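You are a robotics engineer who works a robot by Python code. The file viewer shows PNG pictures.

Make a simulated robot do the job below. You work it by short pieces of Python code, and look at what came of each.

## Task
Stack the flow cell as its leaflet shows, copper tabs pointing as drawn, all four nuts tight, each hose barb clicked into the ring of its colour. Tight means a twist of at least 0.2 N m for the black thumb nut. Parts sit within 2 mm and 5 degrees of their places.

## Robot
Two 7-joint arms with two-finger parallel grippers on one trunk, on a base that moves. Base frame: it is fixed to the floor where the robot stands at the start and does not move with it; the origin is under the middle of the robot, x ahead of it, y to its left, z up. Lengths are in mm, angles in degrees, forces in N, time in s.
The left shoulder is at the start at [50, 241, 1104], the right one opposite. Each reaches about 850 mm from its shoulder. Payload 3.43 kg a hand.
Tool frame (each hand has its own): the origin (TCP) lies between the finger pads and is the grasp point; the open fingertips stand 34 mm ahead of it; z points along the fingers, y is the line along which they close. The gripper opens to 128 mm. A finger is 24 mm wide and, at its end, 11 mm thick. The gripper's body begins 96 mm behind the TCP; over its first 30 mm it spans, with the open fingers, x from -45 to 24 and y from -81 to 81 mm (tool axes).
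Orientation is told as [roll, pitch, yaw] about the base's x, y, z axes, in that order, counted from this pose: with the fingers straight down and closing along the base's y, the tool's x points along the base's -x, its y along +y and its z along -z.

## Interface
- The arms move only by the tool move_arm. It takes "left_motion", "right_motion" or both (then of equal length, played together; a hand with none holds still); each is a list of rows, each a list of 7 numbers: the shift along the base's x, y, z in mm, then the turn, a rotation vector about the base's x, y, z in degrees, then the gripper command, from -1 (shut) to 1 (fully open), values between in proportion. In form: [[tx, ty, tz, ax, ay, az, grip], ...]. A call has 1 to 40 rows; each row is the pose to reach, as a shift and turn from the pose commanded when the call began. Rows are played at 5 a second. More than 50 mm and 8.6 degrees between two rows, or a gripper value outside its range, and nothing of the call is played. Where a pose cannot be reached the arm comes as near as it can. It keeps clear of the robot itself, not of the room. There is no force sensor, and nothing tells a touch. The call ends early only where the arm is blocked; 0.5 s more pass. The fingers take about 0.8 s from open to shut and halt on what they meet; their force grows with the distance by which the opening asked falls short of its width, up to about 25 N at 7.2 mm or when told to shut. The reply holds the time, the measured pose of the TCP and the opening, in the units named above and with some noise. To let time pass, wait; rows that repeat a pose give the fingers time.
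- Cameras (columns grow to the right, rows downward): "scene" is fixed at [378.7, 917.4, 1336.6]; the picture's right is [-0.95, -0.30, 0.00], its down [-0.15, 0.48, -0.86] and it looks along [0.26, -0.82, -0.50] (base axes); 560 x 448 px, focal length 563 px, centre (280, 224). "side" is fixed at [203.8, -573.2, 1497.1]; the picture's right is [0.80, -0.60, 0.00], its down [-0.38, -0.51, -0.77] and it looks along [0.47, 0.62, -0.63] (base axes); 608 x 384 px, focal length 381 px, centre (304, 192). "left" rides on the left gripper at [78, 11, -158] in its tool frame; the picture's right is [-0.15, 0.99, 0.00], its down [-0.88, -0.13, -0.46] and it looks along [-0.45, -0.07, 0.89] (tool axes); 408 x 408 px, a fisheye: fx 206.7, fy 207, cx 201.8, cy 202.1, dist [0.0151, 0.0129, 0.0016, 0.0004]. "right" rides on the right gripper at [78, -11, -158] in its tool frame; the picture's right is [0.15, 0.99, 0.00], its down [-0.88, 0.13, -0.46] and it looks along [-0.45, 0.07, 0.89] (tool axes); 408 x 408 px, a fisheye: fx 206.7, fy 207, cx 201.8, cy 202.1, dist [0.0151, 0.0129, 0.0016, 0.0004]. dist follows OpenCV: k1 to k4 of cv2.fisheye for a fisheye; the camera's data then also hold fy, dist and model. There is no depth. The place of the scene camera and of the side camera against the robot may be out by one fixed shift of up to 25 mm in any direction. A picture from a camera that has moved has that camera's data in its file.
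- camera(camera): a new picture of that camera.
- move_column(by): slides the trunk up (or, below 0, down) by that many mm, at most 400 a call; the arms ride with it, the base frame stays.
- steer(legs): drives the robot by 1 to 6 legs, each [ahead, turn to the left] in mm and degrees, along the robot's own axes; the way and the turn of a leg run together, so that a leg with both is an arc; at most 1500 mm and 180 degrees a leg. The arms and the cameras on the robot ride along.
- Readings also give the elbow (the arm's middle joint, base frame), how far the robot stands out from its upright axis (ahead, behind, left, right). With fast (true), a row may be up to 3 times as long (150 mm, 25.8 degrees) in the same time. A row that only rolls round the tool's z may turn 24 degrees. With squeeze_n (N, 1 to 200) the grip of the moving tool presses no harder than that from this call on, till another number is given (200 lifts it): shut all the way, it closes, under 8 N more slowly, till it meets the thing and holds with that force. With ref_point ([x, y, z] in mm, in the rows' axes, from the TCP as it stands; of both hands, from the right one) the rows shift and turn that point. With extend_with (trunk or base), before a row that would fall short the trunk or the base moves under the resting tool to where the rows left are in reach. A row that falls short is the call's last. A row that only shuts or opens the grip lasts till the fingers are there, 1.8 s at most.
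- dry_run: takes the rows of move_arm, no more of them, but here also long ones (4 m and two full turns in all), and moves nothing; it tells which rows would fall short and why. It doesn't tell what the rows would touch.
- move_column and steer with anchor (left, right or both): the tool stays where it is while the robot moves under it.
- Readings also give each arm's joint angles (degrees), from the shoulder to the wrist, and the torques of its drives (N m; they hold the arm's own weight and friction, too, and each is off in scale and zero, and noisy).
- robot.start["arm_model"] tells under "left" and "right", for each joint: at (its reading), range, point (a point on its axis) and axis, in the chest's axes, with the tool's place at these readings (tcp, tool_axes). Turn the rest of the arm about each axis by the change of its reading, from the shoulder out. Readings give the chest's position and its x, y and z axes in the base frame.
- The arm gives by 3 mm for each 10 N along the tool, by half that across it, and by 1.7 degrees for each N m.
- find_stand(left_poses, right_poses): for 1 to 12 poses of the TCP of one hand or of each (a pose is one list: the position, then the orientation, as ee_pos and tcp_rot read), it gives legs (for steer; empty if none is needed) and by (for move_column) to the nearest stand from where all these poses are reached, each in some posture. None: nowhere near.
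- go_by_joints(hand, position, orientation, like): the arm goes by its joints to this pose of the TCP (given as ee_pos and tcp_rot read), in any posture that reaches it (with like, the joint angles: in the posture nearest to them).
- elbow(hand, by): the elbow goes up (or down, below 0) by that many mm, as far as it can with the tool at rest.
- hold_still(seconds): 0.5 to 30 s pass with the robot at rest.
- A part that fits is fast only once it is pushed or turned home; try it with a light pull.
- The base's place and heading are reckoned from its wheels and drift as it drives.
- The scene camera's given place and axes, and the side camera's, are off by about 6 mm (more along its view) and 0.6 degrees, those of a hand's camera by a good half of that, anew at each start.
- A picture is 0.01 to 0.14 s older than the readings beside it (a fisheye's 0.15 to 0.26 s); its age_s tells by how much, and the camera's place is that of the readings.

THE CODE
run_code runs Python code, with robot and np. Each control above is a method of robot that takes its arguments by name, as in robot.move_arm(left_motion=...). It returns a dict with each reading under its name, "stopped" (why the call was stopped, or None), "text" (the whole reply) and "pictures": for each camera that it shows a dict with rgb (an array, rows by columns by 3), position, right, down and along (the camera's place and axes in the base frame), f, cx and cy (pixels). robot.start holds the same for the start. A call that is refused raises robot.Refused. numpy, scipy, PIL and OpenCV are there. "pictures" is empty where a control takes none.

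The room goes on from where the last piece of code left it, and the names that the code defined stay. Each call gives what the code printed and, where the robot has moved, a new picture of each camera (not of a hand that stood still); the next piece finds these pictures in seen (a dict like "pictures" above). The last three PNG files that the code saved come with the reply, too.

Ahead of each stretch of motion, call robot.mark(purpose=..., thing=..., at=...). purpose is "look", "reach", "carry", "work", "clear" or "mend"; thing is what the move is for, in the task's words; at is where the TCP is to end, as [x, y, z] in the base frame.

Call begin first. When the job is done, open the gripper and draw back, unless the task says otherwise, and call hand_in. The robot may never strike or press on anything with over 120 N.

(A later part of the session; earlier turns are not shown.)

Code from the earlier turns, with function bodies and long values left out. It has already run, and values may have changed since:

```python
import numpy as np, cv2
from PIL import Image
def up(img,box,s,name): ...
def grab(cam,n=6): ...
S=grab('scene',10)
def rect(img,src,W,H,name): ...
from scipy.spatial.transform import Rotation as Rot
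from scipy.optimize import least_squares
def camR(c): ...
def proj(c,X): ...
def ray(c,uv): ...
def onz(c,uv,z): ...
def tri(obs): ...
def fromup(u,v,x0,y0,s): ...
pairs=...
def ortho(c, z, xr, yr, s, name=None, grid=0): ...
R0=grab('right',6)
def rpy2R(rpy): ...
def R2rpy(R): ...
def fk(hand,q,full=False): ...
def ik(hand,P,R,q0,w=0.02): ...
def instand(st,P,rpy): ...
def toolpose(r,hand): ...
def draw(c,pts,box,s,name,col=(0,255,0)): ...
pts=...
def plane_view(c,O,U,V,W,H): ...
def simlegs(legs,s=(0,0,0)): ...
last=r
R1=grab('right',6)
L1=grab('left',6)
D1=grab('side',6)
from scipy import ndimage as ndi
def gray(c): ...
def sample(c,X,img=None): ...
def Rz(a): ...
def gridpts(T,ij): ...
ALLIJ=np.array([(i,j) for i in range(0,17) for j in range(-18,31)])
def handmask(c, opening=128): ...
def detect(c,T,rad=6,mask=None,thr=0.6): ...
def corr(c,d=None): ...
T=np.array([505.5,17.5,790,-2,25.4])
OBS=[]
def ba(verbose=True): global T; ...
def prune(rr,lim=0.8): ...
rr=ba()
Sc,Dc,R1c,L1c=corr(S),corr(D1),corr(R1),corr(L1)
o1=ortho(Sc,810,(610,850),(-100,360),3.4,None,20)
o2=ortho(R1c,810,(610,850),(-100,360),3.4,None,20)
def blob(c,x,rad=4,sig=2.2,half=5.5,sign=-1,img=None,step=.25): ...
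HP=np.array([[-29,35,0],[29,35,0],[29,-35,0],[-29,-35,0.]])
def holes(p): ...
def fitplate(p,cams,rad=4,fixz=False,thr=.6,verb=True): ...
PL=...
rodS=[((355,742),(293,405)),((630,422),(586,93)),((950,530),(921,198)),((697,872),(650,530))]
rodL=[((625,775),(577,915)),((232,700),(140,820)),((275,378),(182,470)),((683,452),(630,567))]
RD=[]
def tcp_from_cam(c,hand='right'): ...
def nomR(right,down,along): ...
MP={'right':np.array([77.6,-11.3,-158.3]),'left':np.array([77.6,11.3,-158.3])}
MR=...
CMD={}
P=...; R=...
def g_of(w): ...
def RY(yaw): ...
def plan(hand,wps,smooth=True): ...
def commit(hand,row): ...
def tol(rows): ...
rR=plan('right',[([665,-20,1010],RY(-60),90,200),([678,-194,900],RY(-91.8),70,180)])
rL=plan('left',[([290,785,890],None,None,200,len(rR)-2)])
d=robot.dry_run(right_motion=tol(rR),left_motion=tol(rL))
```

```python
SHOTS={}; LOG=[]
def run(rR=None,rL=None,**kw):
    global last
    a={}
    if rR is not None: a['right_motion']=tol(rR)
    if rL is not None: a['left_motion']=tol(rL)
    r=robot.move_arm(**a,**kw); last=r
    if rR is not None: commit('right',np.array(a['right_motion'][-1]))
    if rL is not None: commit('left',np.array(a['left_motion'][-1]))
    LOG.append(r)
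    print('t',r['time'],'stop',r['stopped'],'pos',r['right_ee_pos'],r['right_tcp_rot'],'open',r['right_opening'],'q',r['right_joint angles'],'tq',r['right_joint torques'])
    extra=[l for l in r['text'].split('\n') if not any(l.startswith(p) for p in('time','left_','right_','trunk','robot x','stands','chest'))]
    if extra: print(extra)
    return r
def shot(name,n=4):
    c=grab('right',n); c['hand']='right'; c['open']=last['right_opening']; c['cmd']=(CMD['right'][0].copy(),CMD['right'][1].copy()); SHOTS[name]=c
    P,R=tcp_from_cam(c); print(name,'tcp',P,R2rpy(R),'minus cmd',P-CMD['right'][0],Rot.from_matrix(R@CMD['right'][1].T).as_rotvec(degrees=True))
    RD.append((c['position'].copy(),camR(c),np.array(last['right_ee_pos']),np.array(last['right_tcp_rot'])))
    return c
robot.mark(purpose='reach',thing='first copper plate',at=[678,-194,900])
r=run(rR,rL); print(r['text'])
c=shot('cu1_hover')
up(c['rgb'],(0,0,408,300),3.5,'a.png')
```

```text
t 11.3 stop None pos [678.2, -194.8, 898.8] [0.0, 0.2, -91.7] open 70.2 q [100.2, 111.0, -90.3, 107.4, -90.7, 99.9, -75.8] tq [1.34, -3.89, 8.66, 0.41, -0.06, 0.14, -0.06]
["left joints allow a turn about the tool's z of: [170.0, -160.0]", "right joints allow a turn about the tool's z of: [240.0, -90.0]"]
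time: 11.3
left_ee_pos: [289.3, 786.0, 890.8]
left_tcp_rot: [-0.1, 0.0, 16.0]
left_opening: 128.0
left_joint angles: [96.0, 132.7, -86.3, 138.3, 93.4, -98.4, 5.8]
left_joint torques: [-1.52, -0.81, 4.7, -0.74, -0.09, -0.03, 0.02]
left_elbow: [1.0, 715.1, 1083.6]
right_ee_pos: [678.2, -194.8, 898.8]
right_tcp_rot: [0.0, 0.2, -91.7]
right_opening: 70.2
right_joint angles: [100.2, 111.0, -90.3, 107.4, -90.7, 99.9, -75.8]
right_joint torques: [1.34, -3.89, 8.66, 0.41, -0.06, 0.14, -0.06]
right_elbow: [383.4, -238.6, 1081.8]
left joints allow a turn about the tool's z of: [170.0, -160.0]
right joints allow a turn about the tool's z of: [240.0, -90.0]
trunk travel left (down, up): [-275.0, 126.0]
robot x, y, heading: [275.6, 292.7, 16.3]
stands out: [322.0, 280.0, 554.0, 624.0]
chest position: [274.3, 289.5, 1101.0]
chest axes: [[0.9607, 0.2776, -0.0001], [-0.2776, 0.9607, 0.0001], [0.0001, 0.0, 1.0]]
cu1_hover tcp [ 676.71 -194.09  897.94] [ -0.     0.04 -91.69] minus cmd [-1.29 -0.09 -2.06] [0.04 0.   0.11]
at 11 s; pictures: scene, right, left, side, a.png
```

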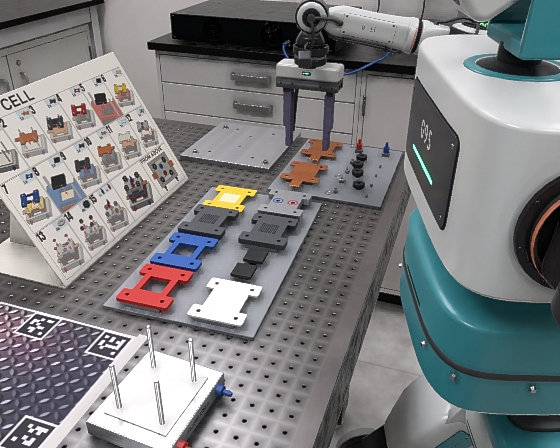

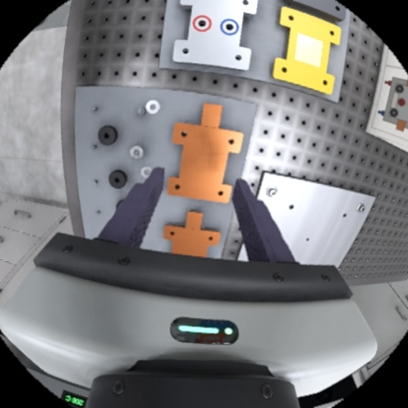

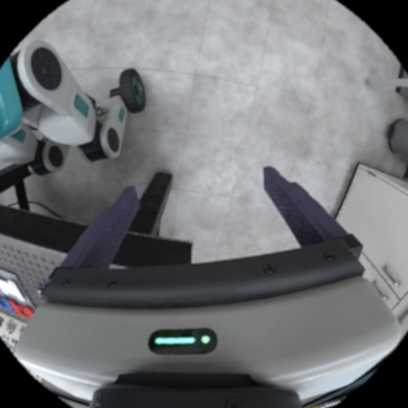

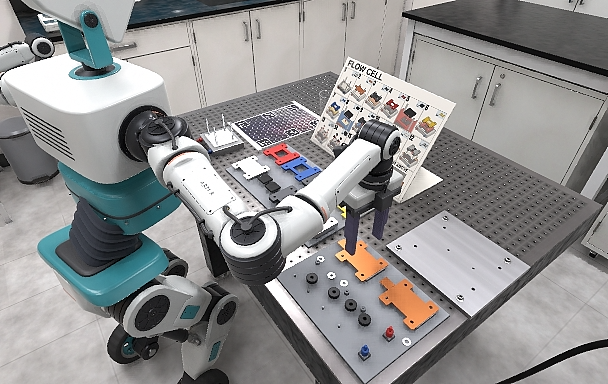

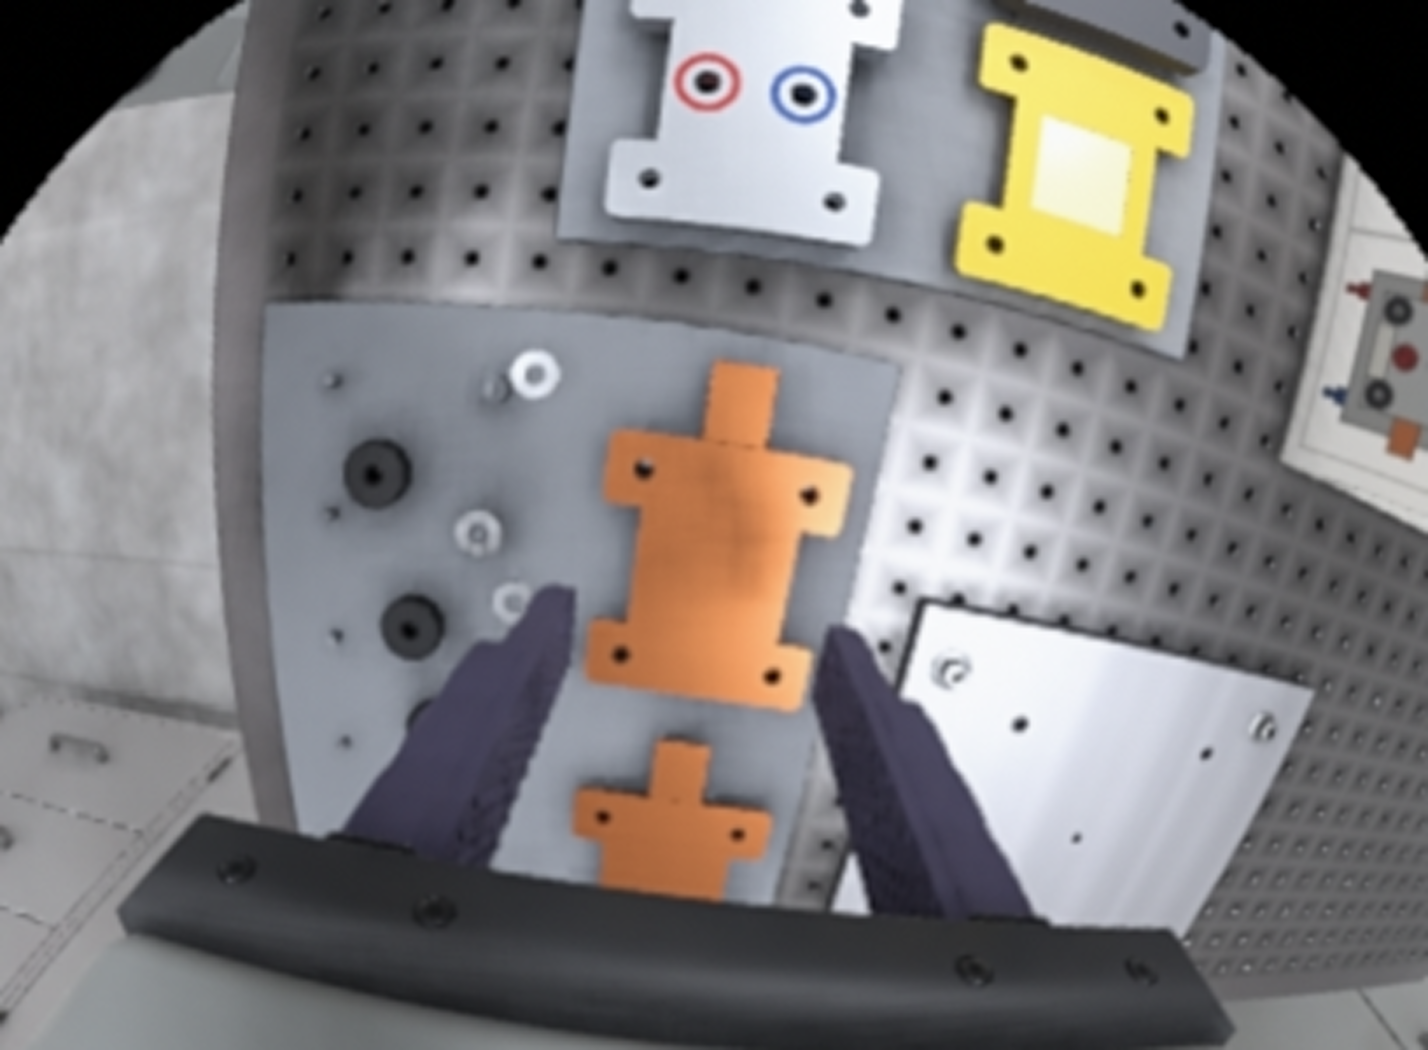

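```python
def addobs(c,rad=4):
    d=detect(corr(c),T,rad=rad,mask=handmask(c),thr=.7); OBS.append((c,d)); return d
d=addobs(c); print(len(d),np.median(d[:,5:7],0))
rr=ba(False); prune(rr); rr=ba()
cc=corr(c)
for k in ('cu1','end','yel'):
    print(k,PL[k]); fitplate(PL[k],[cc]); fitplate(PL[k],[cc,corr(S),corr(D1),corr(R1)])
P,R=tcp_from_cam(c)
pts=[P+R@np.array([x,y,z]) for x in(-12,12) for y in(-35,35) for z in (34,0,-30)]
o1=draw(cc,pts,(120,155,290,265),9,'a.png')
P,R=tcp_from_cam(R1)
pts=[P+R@np.array([x,y,z]) for x in(-12,12) for y in(-64,64) for z in (34,0,-30)]
o1=draw(corr(R1),pts,(100,155,300,235),8,'b.png')
S2=grab('scene',4); S2['hand']='scene'; D2=grab('side',4); D2['hand']='side'
P,R=tcp_from_cam(c)
pts=[P+R@np.array([x,y,z]) for x in(-12,12) for y in(-35,35) for z in (34,0,-30)]
Image.fromarray(np.hstack([draw(corr(S2),pts,(270,85,350,165),9,None),draw(corr(D2),pts,(330,190,410,270),9,None)])).save('c.png')
```

```text
Traceback (most recent call last):
  File "code19", line 4, in <module>
    d=addobs(c); print(len(d),np.median(d[:,5:7],0))
                                        ~^^^^^^^
IndexError: too many indices for array: array is 1-dimensional, but 2 were indexed
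at 11 s; pictures: none, as the robot has not moved
```

```python
OBS.pop()
cc=corr(c)
o=draw(cc,gridpts(T,ALLIJ),(0,0,408,260),3.5,'a.png')
Image.fromarray((handmask(c)*255).astype(np.uint8)).save('b.png')
for rad,thr in((4,.4),(10,.6)):
    d=detect(cc,T,rad=rad,thr=thr); print(len(d)); print(d[:8])
```

```text
3
[[  0.    -1.    89.66  20.81   0.9    3.15   3.33]
 [  6.   -18.   168.78 286.07   0.68  -0.2    1.15]
 [ 15.     3.   368.63  17.27   0.47   0.93  -3.55]]
46
[[  0.    -4.    83.25  73.32   0.88   3.37   5.19]
 [  0.    -3.    84.88  55.38   0.92   3.17   4.76]
 [  0.    -2.    87.11  37.89   0.91   3.24   4.03]
 [  0.    -1.    89.66  20.81   0.9    3.15   3.33]
 [  1.    -4.    97.99  73.01   0.78   0.95   4.95]
 [  1.    -3.   100.66  54.3    0.88   1.91   5.02]
 [  1.    -2.   103.09  36.39   0.88   1.9    4.49]
 [  1.    -1.   105.93  19.08   0.86   1.98   3.75]]
at 11 s; pictures: a.png, b.png
```

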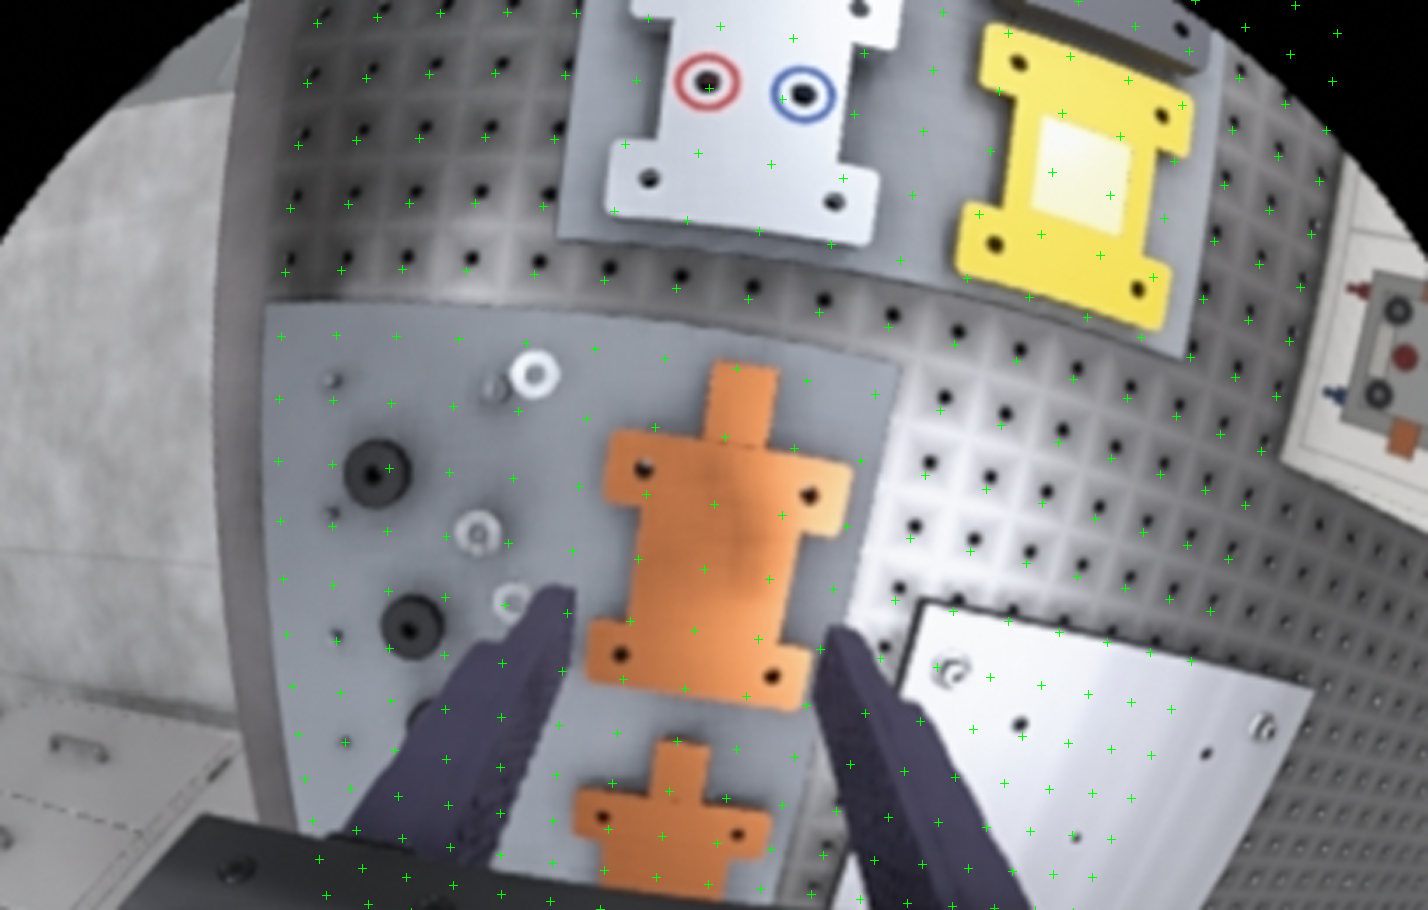

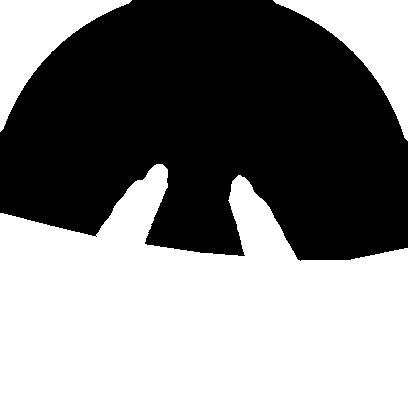

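```python
d=addobs(c,10); print(len(d),np.median(d[:,5:7],0))
rr=ba(False); OBS.pop(); d=addobs(c,4); rr=ba(False); prune(rr); rr=ba()
cc=corr(c)
def pnp(c,d=None,verb=True):
    cc=corr(c)
    if d is None: d=detect(cc,T,rad=4,mask=handmask(c),thr=.7)
    X=gridpts(T,d[:,:2])
    def mk(v):
        q=dict(cc); q['position']=cc['position']+v[:3]; q['right'],q['down'],q['along']=(Rot.from_rotvec(v[3:],degrees=True).as_matrix()@camR(cc)).T; return q
    s=least_squares(lambda v:(proj(mk(v),X)-d[:,2:4]).ravel(),np.zeros(6),loss='soft_l1',f_scale=.15)
    sd=np.sqrt(np.diag(np.linalg.inv(s.jac.T@s.jac)))*.15
    if verb: print('pnp n',len(d),'delta',s.x,'sd',sd,'med',np.median(np.abs(s.fun)).round(3))
    return mk(s.x)
pnp(c); pnp(R1)
for k in ('cu1','end','yel'):
    print(k,PL[k]); fitplate(PL[k],[cc],rad=6); fitplate(PL[k],[cc,corr(S),corr(D1),corr(R1)],rad=6)
P,R=tcp_from_cam(c)
pts=[P+R@np.array([x,y,z]) for x in(-12,12) for y in(-35,35) for z in (34,0,-30)]
o1=draw(cc,pts,(120,155,290,265),9,'a.png')
P,R=tcp_from_cam(R1)
pts=[P+R@np.array([x,y,z]) for x in(-12,12) for y in(-64,64) for z in (34,0,-30)]
o1=draw(corr(R1),pts,(100,155,300,235),8,'b.png')
S2=grab('scene',4); S2['hand']='scene'; D2=grab('side',4); D2['hand']='side'
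P,R=tcp_from_cam(c)
pts=[P+R@np.array([x,y,z]) for x in(-12,12) for y in(-35,35) for z in (34,0,-30)]
Image.fromarray(np.hstack([draw(corr(S2),pts,(270,85,350,165),9,None),draw(corr(D2),pts,(330,190,410,270),9,None)])).save('c.png')
```

```text
41 [0.88 5.15]
T [507.14  19.67 790.79  -1.7   25.4 ]
right [ 1.8   2.86 -0.35  0.12  0.15 -0.27]
left [1.74 1.56 2.41 0.48 0.16 0.02]
scene [-13.84  -3.19  17.16   0.22   0.51  -0.4 ]
side [11.52  6.1   1.9   0.35  0.34  0.18]
T [507.15  19.68 790.79  -1.7   25.4 ]
right [ 1.8   2.84 -0.36  0.11  0.15 -0.27]
left [1.75 1.58 2.42 0.48 0.16 0.02]
scene [-13.87  -3.19  17.15   0.22   0.51  -0.4 ]
side [11.5   6.09  1.92  0.35  0.34  0.18]
right 198 med 0.13 mean [ 0.   -0.01]
left 234 med 0.15 mean [-0.01  0.  ]
scene 103 med 0.26 mean [0.01 0.04]
side 162 med 0.14 mean [-0.01  0.01]
right 38 med 0.16 mean [-0.01  0.04]
T [507.14  19.74 790.82  -1.7   25.4 ]
right [ 1.83  2.7  -0.39  0.09  0.15 -0.27]
left [1.81 1.62 2.4  0.48 0.16 0.02]
scene [-13.86  -3.3   17.02   0.21   0.51  -0.39]
side [11.66  6.33  1.91  0.37  0.33  0.18]
pnp n 42 delta [ 0.88  0.03  0.65 -0.01  0.18  0.  ] sd [0.36 0.41 0.12 0.08 0.06 0.02] med 0.106
pnp n 194 delta [-0.93 -0.3  -0.53  0.03 -0.12  0.  ] sd [0.26 0.17 0.11 0.02 0.03 0.01] med 0.066
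cu1 [ 678.11 -194.08  809.78   -1.83]
[ 680.16 -192.18  807.25   -1.71] 4 rms 0.13
[ 680.38 -191.67  809.61   -1.68] 16 rms 0.3
end [670.78 -25.79 819.8    0.32]
[672.9  -23.53 817.74   0.42] 2 rms 0.0
[673.11 -23.79 819.37   0.35] 14 rms 0.18
yel [786.64 -24.74 809.79   0.31]
[789.01 -22.42 808.57   0.33] 4 rms 0.05
[788.89 -22.5  809.2    0.36] 16 rms 0.17
at 11 s; pictures: a.png, b.png, c.png
```

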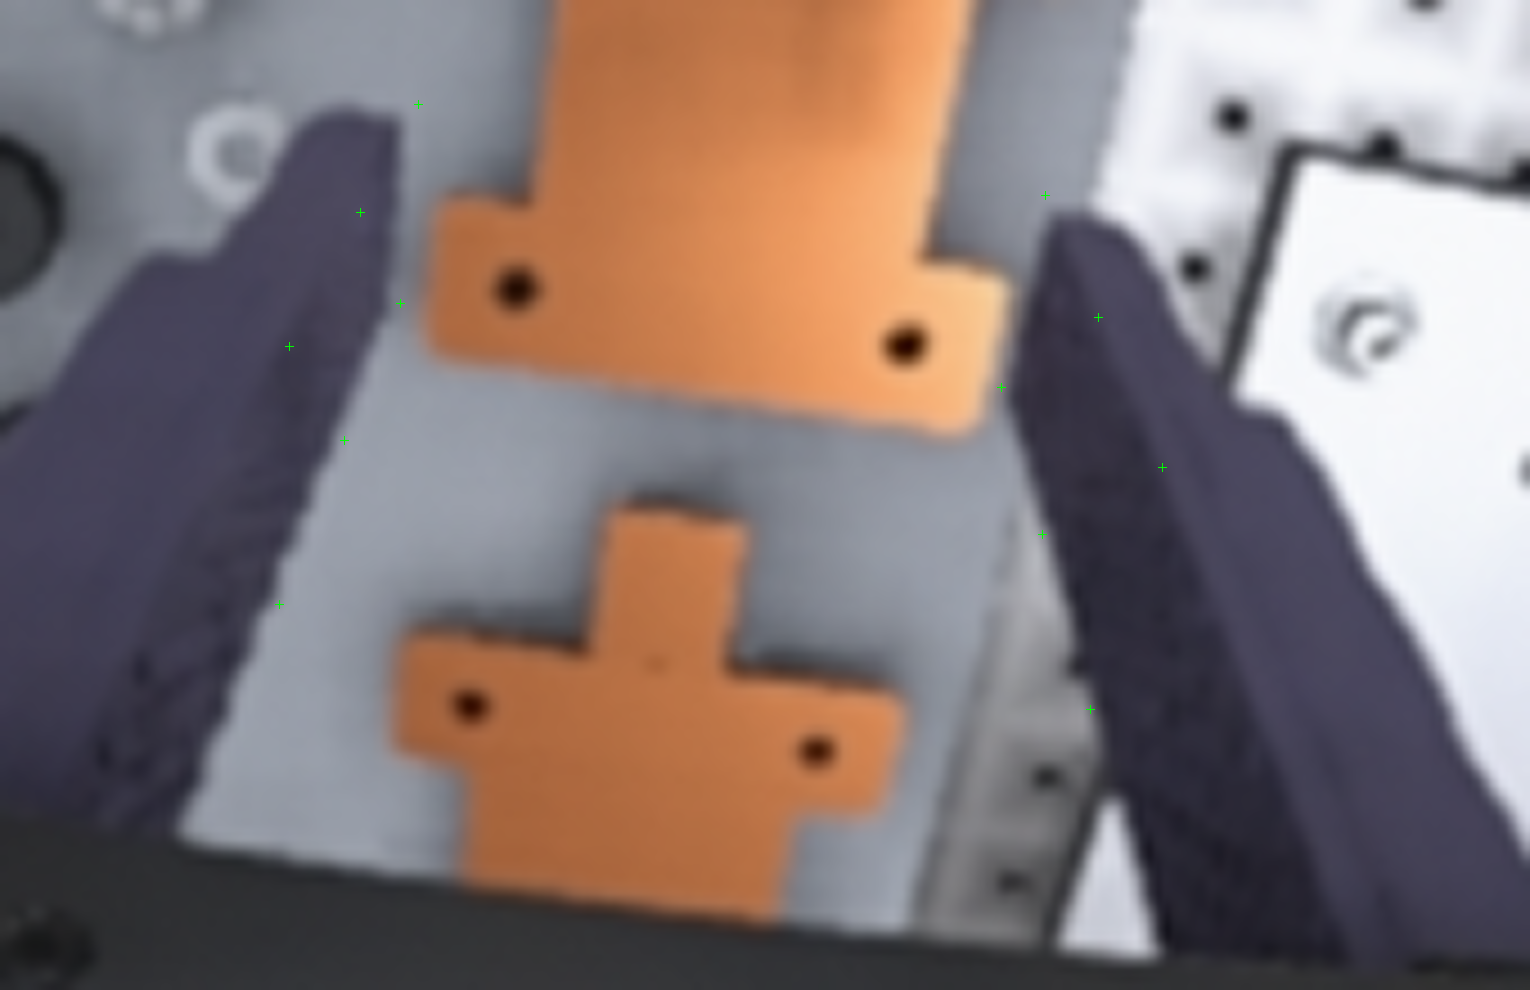

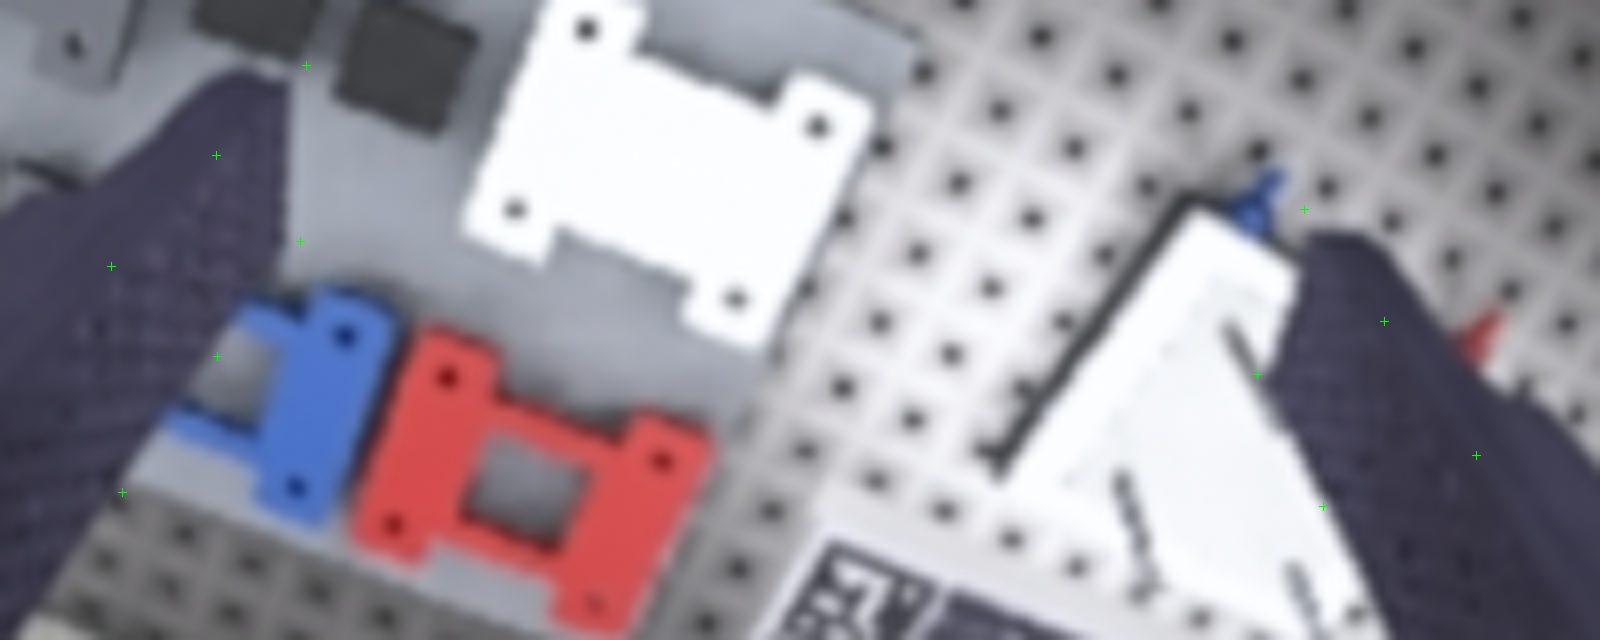

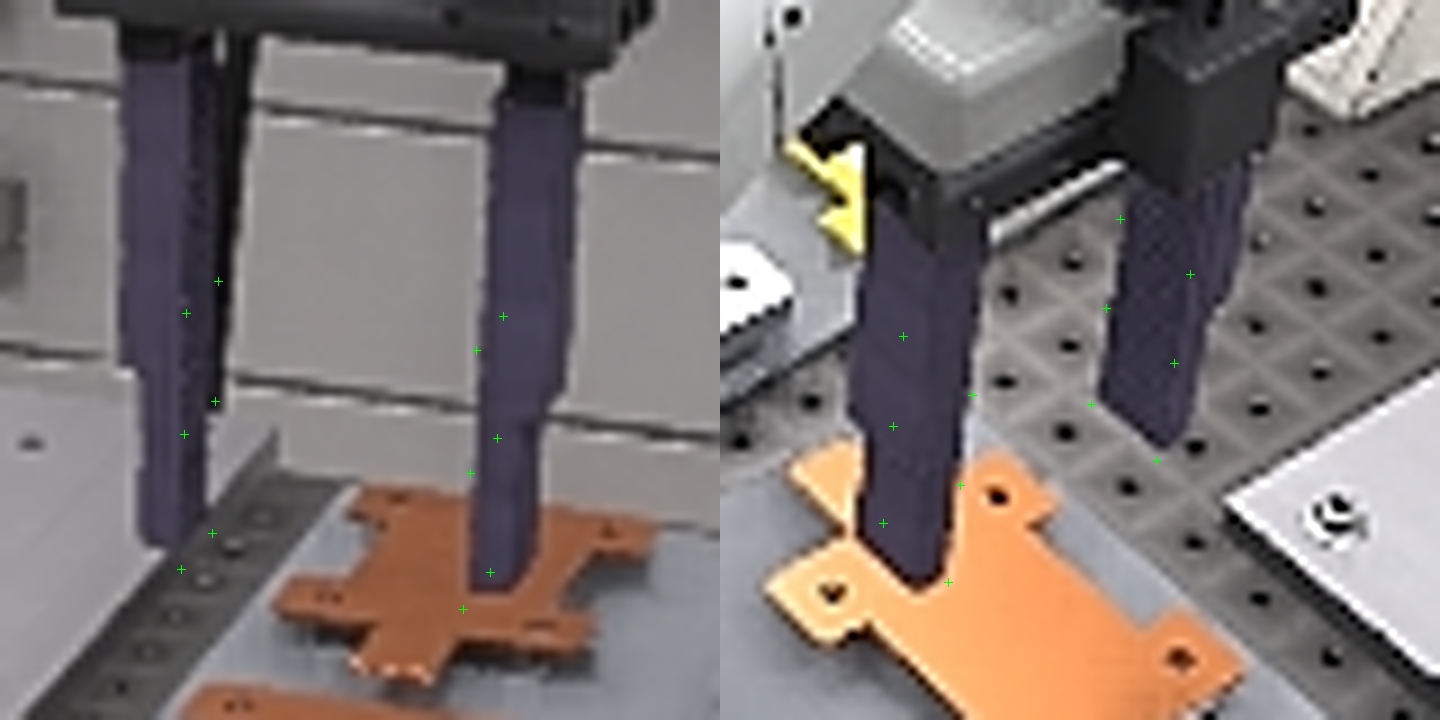

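```python
# camera model in the tool frame (corrected)
def toolcam(c):
    q=dict(c); q['position']=MP['right'].copy(); q['right'],q['down'],q['along']=MR['right'].T; return corr(q)
def edgepts(c,p0,p1,n=7,w=4,img=None):
    # subpixel strongest edge across the segment p0-p1 (pixels)
    g=gray(c) if img is None else img; p0=np.array(p0,float);p1=np.array(p1,float); t=(p1-p0)/np.linalg.norm(p1-p0); nr=np.array([-t[1],t[0]]); out=[]
    s=np.arange(-w,w+.01,.1)
    for a in np.linspace(0,1,n):
        q=p0+(p1-p0)*a; uv=q+s[:,None]*nr
        pr=ndi.map_coordinates(g,[uv[:,1],uv[:,0]],order=3); dp=np.abs(np.gradient(pr)); k=dp.argmax()
        m=np.clip(dp-dp[k]*.5,0,None)*(np.abs(s-s[k])<1.8); out.append(q+nr*(m@s)/m.sum())
    return np.array(out)
c=SHOTS['cu1_hover']
E=[(70.0,-1,edgepts(c,fromup(398,150,120,155,9),fromup(393,250,120,155,9),w=2.5)),(70.0,1,edgepts(c,fromup(1040,260,120,155,9),fromup(1018,350,120,155,9),w=2)),
   (128,-1,edgepts(R1,fromup(290,125,100,155,8),fromup(286,230,100,155,8),w=2.5)),(128,1,edgepts(R0,fromup(1300,260,100,155,8),fromup(1275,360,100,155,8),w=2.5))]
tc=toolcam(c)
def f(v): return np.concatenate([onz(tc,e,v[0])[:,1]-(s*(w/2+v[1])+v[2]) for w,s,e in E])
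s=least_squares(f,[34,1,0]); print('z tip, extra half gap, y0',s.x,s.fun)
for uv in (fromup(399,120,120,155,9),fromup(388,290,120,155,9),fromup(1050,215,120,155,9),fromup(1008,385,120,155,9),fromup(290,83,100,155,8),fromup(1308,233,100,155,8),fromup(1268,385,100,155,8)): print(onz(tc,uv,s.x[0]))
print('scene+side tip corner',tri([(corr(S2),fromup(180,549,270,85,9)),(corr(D2),fromup(1099-720,398,330,190,9))]))
cp=pnp(c); P,R=tcp_from_cam(c); print('model',P+R@np.array([12,35,34]), 'via pnp', cp['position']+camR(cp)@camR(tc).T@(np.array([12,35+s.x[1]+s.x[2],s.x[0]])-tc['position']))
print(tc['position'])
```

```text
z tip, extra half gap, y0 [28.94 -0.04 -0.6 ] [-0.31 -0.13 -0.18  0.08 -0.04 -0.28 -0.19  0.41  0.49  0.18 -0.61 -0.85 -0.51 -0.08  0.17  0.15  0.16  0.18  0.04  0.19  0.17  0.01  0.05  0.42  0.07  0.24
  0.1   0.09]
[[ 11.58 -36.21  28.94]]
[[ -8.33 -35.83  28.94]]
[[11.48 34.89 28.94]]
[[-9.35 34.65 28.94]]
[[ 11.07 -64.47  28.94]]
[[10.66 63.47 28.94]]
[[-11.04  64.05  28.94]]
scene+side tip corner (array([ 712.74, -185.12,  867.86]), [array([0.1, 0.1]), array([ 0.1, -0.1])])
pnp n 42 delta [ 0.88  0.03  0.65 -0.01  0.18  0.  ] sd [0.36 0.41 0.12 0.08 0.06 0.02] med 0.106
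model [ 712.05 -183.1   863.95] via pnp [ 711.71 -183.09  869.54]
[  75.67   -9.16 -159.87]
at 11 s; pictures: none, as the robot has not moved
```

```python
TIP=np.array([0.5,-0.6,29.3])   # midpoint between the fingertips, tool frame (my calibration)
OFF=np.array([-0.5,-0.2,-1.5])  # reached minus commanded
def tcp_for(tip,yaw): return np.asarray(tip,float)-RY(yaw)@TIP-OFF
for k in PL:
    print(k,end=' '); PL[k]=fitplate(PL[k]+[2.2,2.2,0,0],[corr(S),corr(D1),corr(R1)])
def closerow(w=0): return np.array([[0,0,0,0,0,0,g_of(w)]])
yaw=-91.7
tg=tcp_for([680.3,-191.9,805],yaw); print(tg)
robot.mark(purpose='reach',thing='first copper plate',at=tg.tolist())
r=run(plan('right',[(tg+[0,0,25],RY(yaw),68,120),(tg,None,None,60)]))
c=shot('cu1_low'); cp=pnp(c); fitplate([680.3,-191.9,809.3,-1.7],[corr(c)]); fitplate([680.3,-191.9,809.3,-1.7],[corr(c),corr(SHOTS['cu1_hover'])])
up(c['rgb'],(100,90,310,270),6,'a.png')
S2=grab('scene',3); S2['hand']='scene'; D2=grab('side',3); D2['hand']='side'
P,R=tcp_from_cam(c)
pts=[P+R@(TIP+[x,y,0]) for x in(-11,11) for y in(-34,34)]
Image.fromarray(np.hstack([draw(corr(S2),pts,(265,125,345,205),9,None),draw(corr(D2),pts,(322,215,402,295),9,None)])).save('c.png')
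```

```text
red [786.66 289.67 813.24   0.35] 12 rms 0.16
blue [787.36 185.94 813.57   0.71] 10 rms 0.11
g2 [788.23  81.94 817.66   0.47] 10 rms 0.14
yel [788.98 -22.15 809.55   0.43] 12 rms 0.15
white [670.41 288.67 810.27   0.52] 12 rms 0.13
g1 [672.2   80.64 817.63   0.43] 12 rms 0.11
end [673.14 -23.48 819.57   0.44] 12 rms 0.17
cu1 [ 680.78 -191.8   809.59   -1.71] 12 rms 0.25
cu2 [ 675.48 -337.46  809.83   -1.78] 7 rms 0.22
[ 681.38 -192.22  835.8 ]
t 13.0 stop None pos [680.0, -190.7, 835.9] [0.0, 0.1, -91.7] open 68.3 q [97.5, 110.8, -100.1, 107.3, -93.4, 87.8, -75.4] tq [1.32, -1.82, 8.96, 1.17, -0.02, 0.11, -0.03]
["right joints allow a turn about the tool's z of: [240.0, -90.0]"]
cu1_low tcp [ 680.53 -190.63  835.5 ] [ -0.1   -0.01 -91.75] minus cmd [-0.85  1.58 -0.3 ] [-0.01  0.1  -0.05]
pnp n 32 delta [-0.34 -1.01  1.27  0.06 -0.2   0.06] sd [0.29 0.55 0.12 0.15 0.06 0.02] med 0.145
[ 679.45 -191.28  806.74   -1.82] 4 rms 0.09
[ 679.71 -191.62  806.4    -1.8 ] 8 rms 0.4
at 13 s; pictures: scene, right, side, a.png, c.png
```

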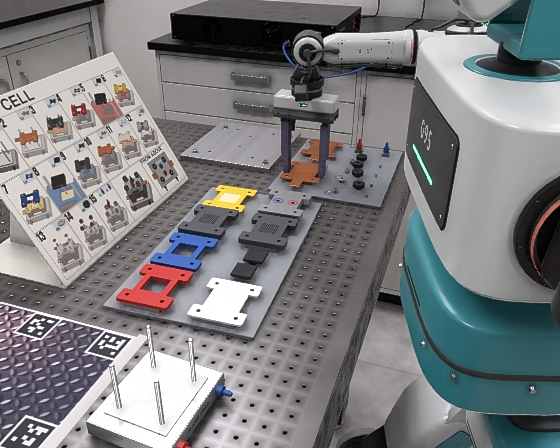

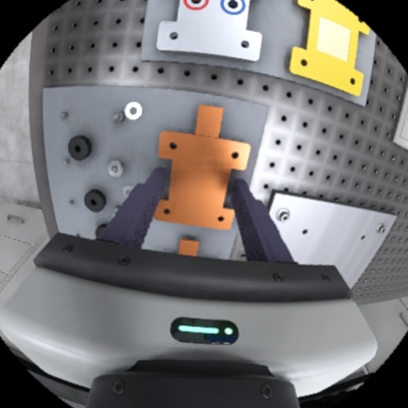

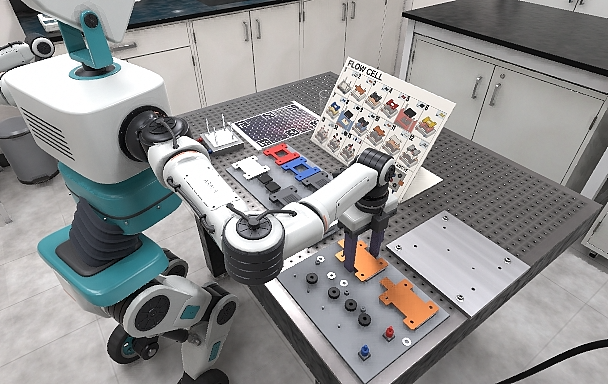

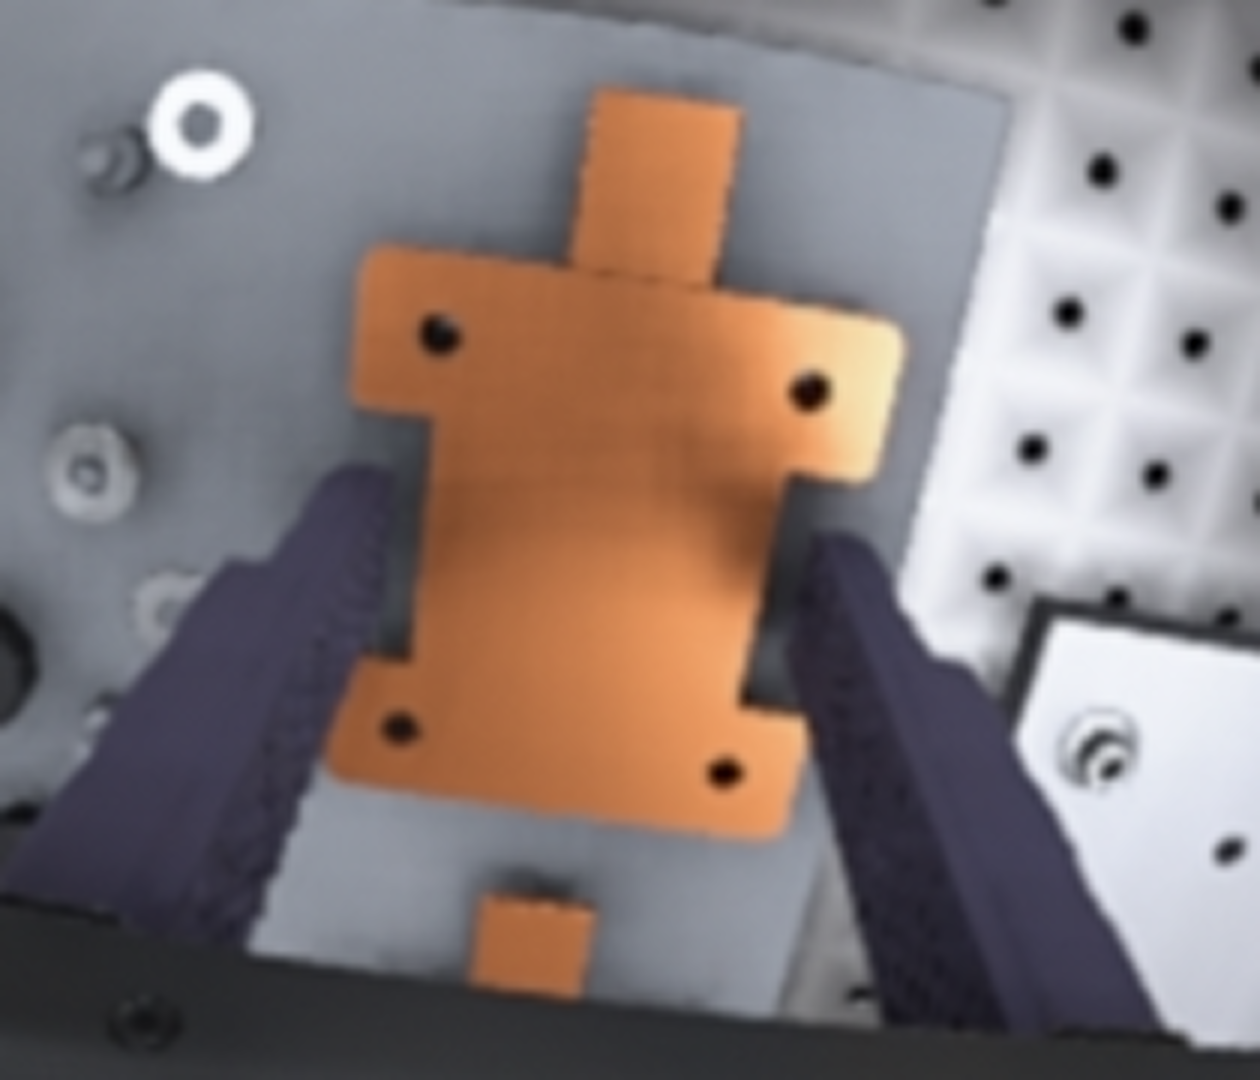

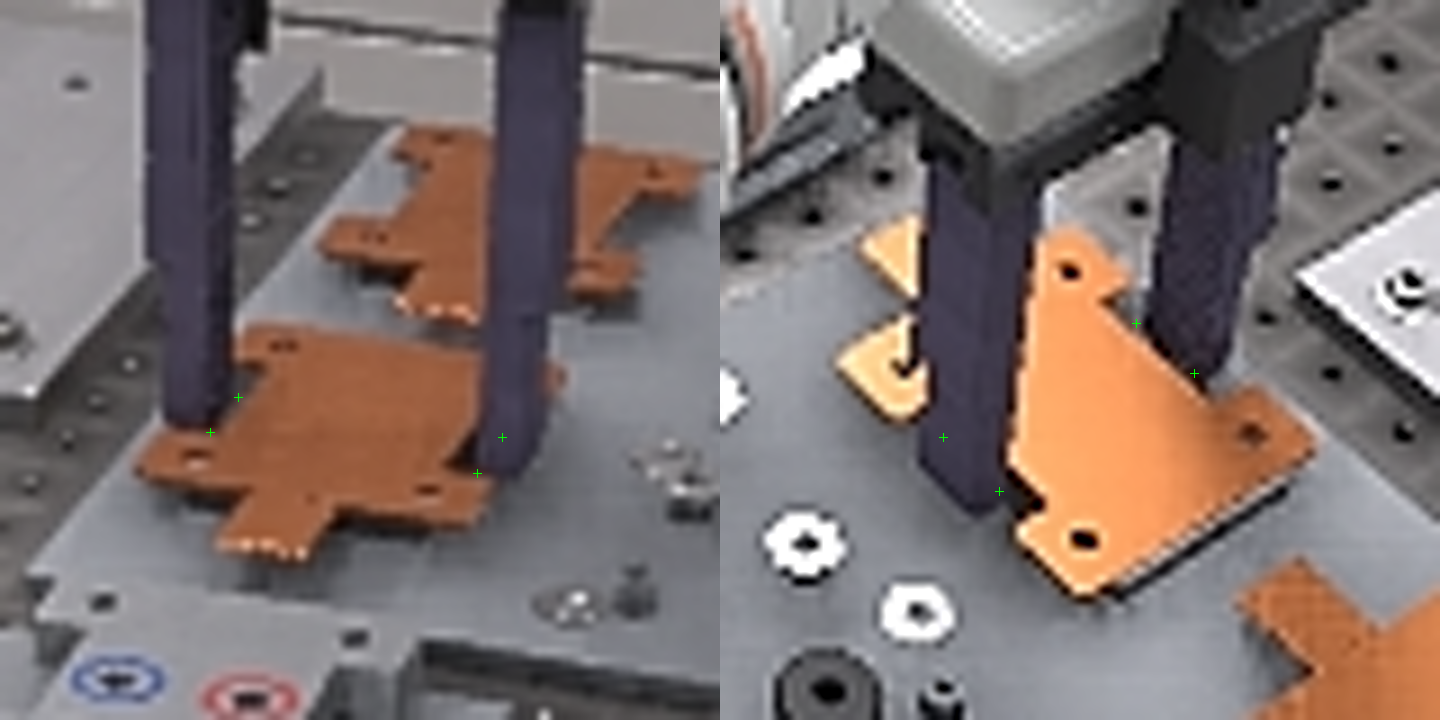

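```python
rows=np.array([[0.3,-0.5,-1.5,0,0,0,CMD['right'][2]],[0.3,-0.5,-1.5,0,0,0,-1]])
r=run(rows,squeeze_n=20)
c=shot('cu1_grip'); cp=pnp(c); fitplate([680.3,-191.9,809.3,-1.7],[corr(c)]); fitplate([680.3,-191.9,809.3,-1.7],[cp])
up(c['rgb'],(120,90,290,250),7,'a.png')
S2=grab('scene',3); S2['hand']='scene'; D2=grab('side',3); D2['hand']='side'
Image.fromarray(np.hstack([draw(corr(S2),[],(265,125,345,205),9,None),draw(corr(D2),[],(322,215,402,295),9,None)])).save('c.png')
```

```text
t 14.5 stop None pos [681.3, -191.7, 833.7] [0.0, 0.0, -91.6] open 55.2 q [97.3, 110.7, -100.3, 107.0, -93.4, 87.4, -75.7] tq [1.42, -2.11, 8.75, 0.96, 0.12, 0.1, -0.05]
["right joints allow a turn about the tool's z of: [240.0, -90.0]"]
cu1_grip tcp [ 681.41 -191.13  834.32] [ -0.01  -0.01 -91.67] minus cmd [-0.27  1.59  0.02] [-0.01  0.01  0.03]
pnp n 32 delta [-0.98 -1.72 -1.3   0.05 -0.15 -0.01] sd [0.29 0.55 0.11 0.15 0.06 0.02] med 0.162
[ 681.02 -191.43  809.12   -1.68] 4 rms 0.06
[ 680.52 -193.    807.76   -1.72] 4 rms 0.07
at 15 s; pictures: scene, right, side, a.png, c.png
```

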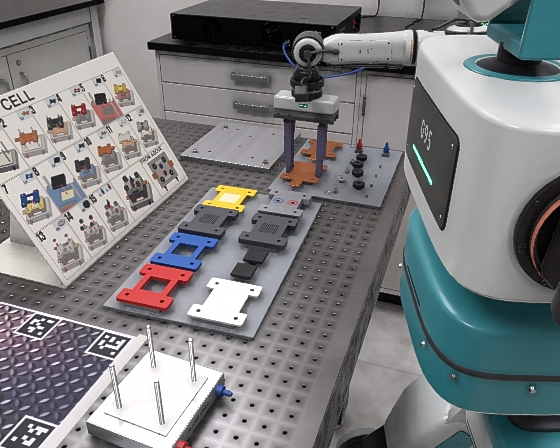

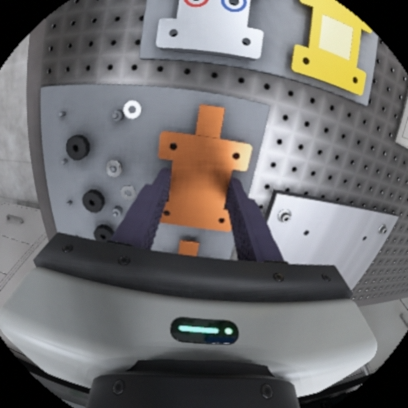

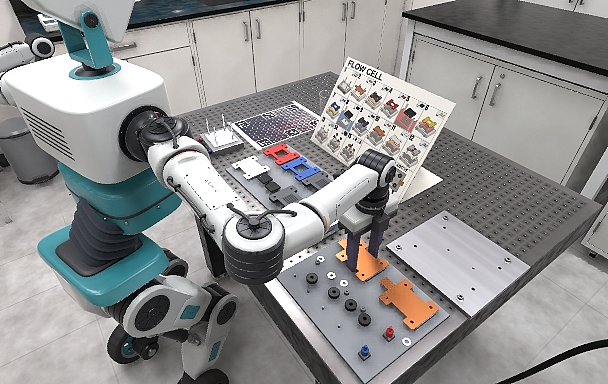

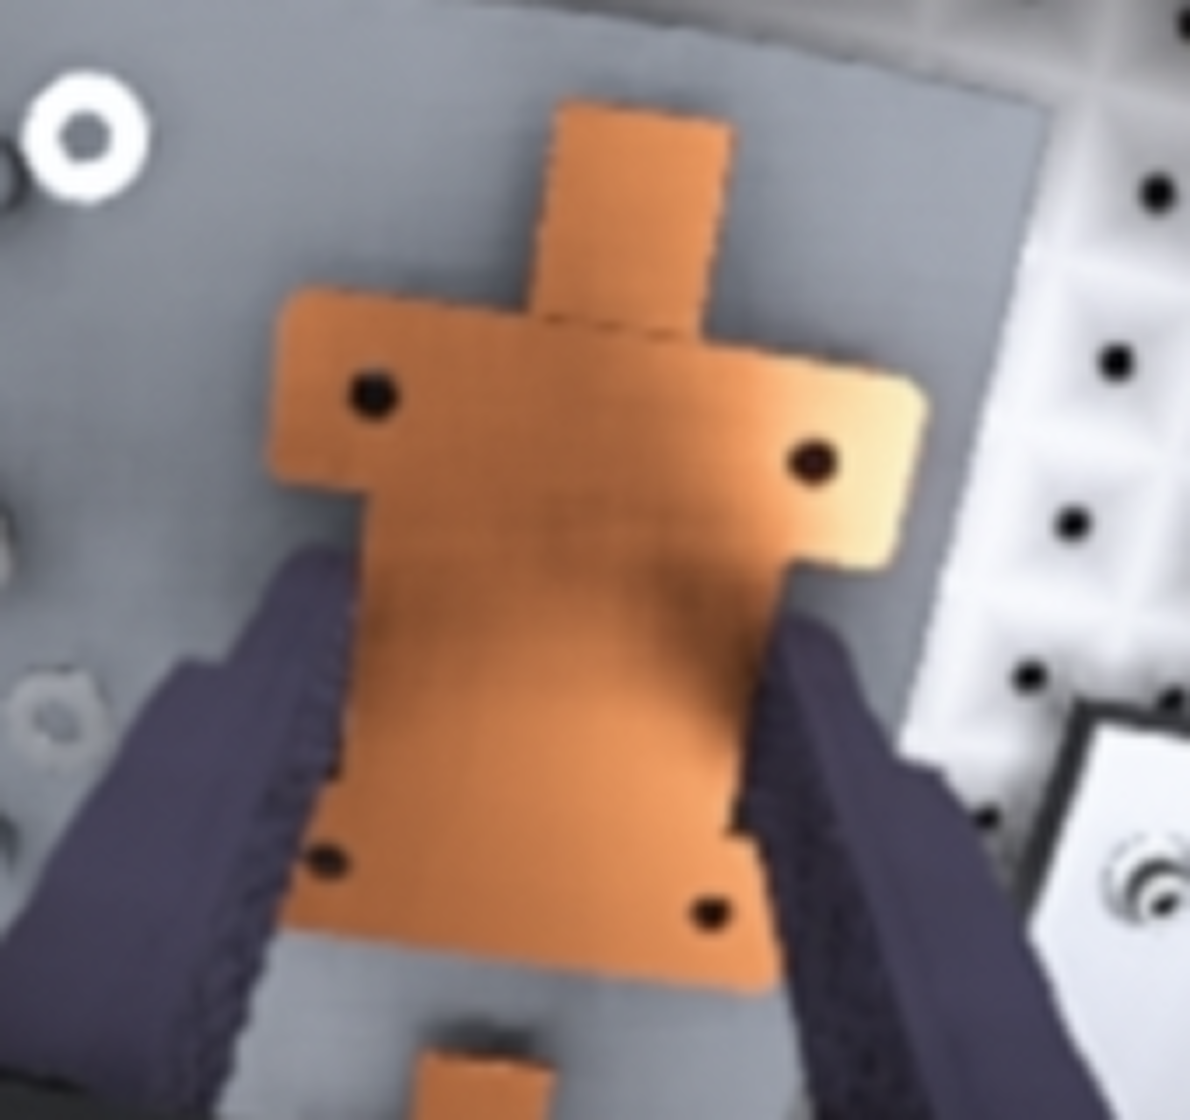

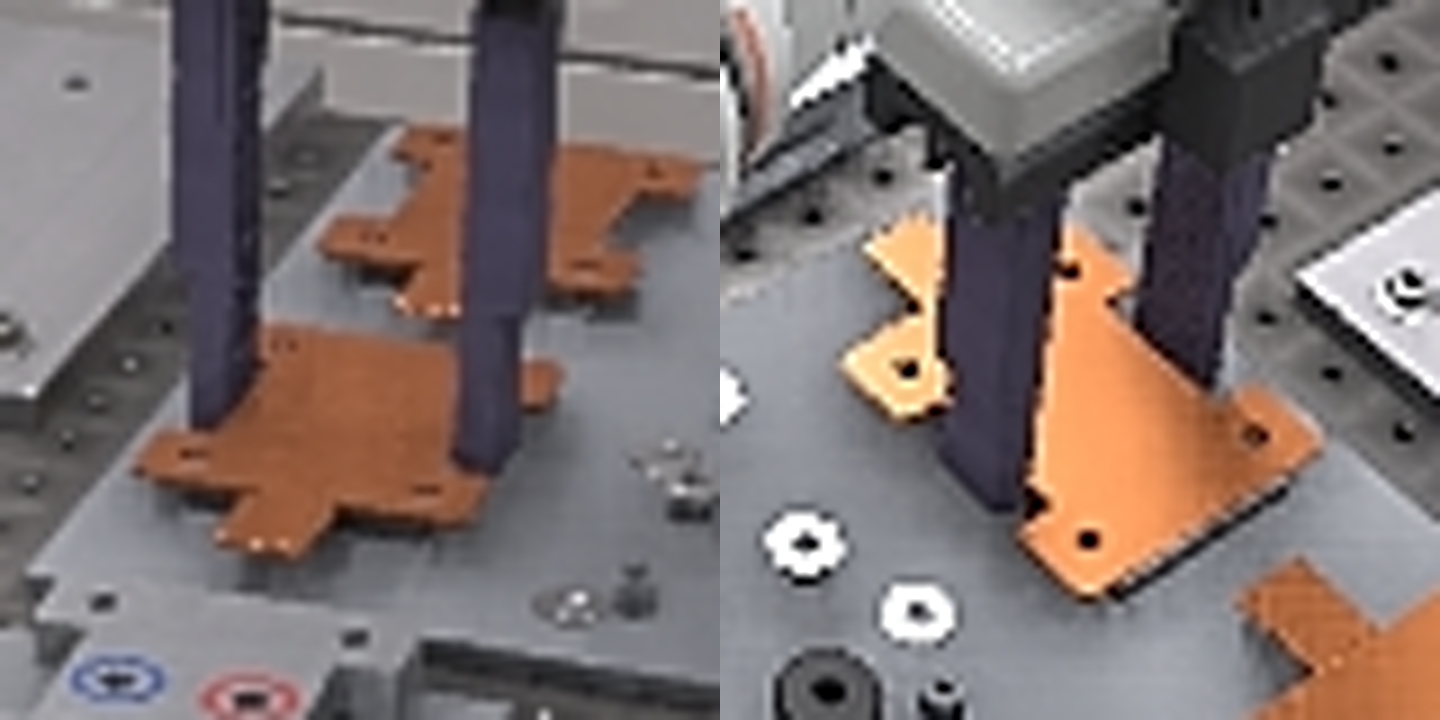

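```python
def single(c,im):
    q={k:v for k,v in c.items() if k not in('g','raw')}; q['rgb']=np.clip(im,0,255).astype(np.uint8); return q
for nm in ('cu1_hover','cu1_low','cu1_grip'):
    c=SHOTS[nm]; print(nm,c['age_s'],'cmd',c['cmd'][0])
    for im in c['raw']:
        q=single(c,im); cp=pnp(q,verb=False); print('   ',cp['position']-corr(c)['position']+tcp_from_cam(c)[0])
q=dict(seen['right']); q['hand']='right'; cp=pnp(q,verb=False); print('seen',q['age_s'],q['position'],cp['position']-corr(q)['position']+tcp_from_cam(q)[0])
q=grab('right',3); q['hand']='right'; cp=pnp(q,verb=False); print('new',q['age_s'],q['position'],cp['position']-corr(q)['position']+tcp_from_cam(q)[0])
print(LOG[-1]['pictures'].keys(), LOG[-1]['chest position'],LOG[-2]['chest position'])
```

```text
cu1_hover 0.254 cmd [ 678. -194.  900.]
    [ 677.62 -194.08  898.6 ]
    [ 677.57 -194.05  898.59]
    [ 677.59 -194.05  898.61]
    [ 677.59 -194.05  898.59]
cu1_low 0.23 cmd [ 681.38 -192.22  835.8 ]
    [ 680.2  -191.62  836.76]
    [ 680.19 -191.65  836.77]
    [ 680.19 -191.67  836.78]
    [ 680.18 -191.63  836.76]
cu1_grip 0.237 cmd [ 681.68 -192.72  834.3 ]
    [ 680.42 -192.89  833.02]
    [ 680.43 -192.83  833.01]
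    [ 680.44 -192.8   833.03]
    [ 680.46 -192.89  833.02]
seen 0.237 [ 672.4 -113.2  992.6] [ 680.45 -192.86  833.02]
new 0.237 [ 672.4 -113.2  992.6] [ 680.43 -192.86  833.02]
dict_keys([]) [274.3, 289.5, 1100.7] [274.3, 289.6, 1100.7]
at 15 s; pictures: none, as the robot has not moved
```

```python
def settle(rows,n=2): return np.vstack([rows]+[rows[-1:]]*n)
P=CMD['right'][0]
tg=np.array([670,396,930.])
robot.mark(purpose='carry',thing='first copper plate',at=tg.tolist())
r=run(settle(plan('right',[(P+[0,0,30],None,None,80),([678,-60,905],None,None,220),([671,366,930],RY(-94.6),None,240),(tg,None,None,100)]),1))
c=shot('rods1'); cp=pnp(c)
up(c['rgb'],(110,20,320,250),5.5,'a.png')
```

```text
t 18.6 stop None pos [668.4, 396.3, 930.9] [0.1, 0.0, -94.4] open 55.2 q [102.3, 14.8, -92.5, 97.3, -78.2, 89.2, 12.6] tq [11.12, 1.89, 9.48, -0.87, -0.1, 0.03, 0.0]
["right joints allow a turn about the tool's z of: [200.0, -180.0]"]
rods1 tcp [666.93 396.72 932.03] [  0.12  -0.08 -94.4 ] minus cmd [-3.07  0.72  2.03] [-0.09 -0.11  0.2 ]
pnp n 28 delta [ 2.65 -2.4  -2.67 -0.31  0.16 -0.02] sd [0.59 0.59 0.3  0.11 0.09 0.03] med 0.067
at 19 s; pictures: scene, right, side, a.png
```

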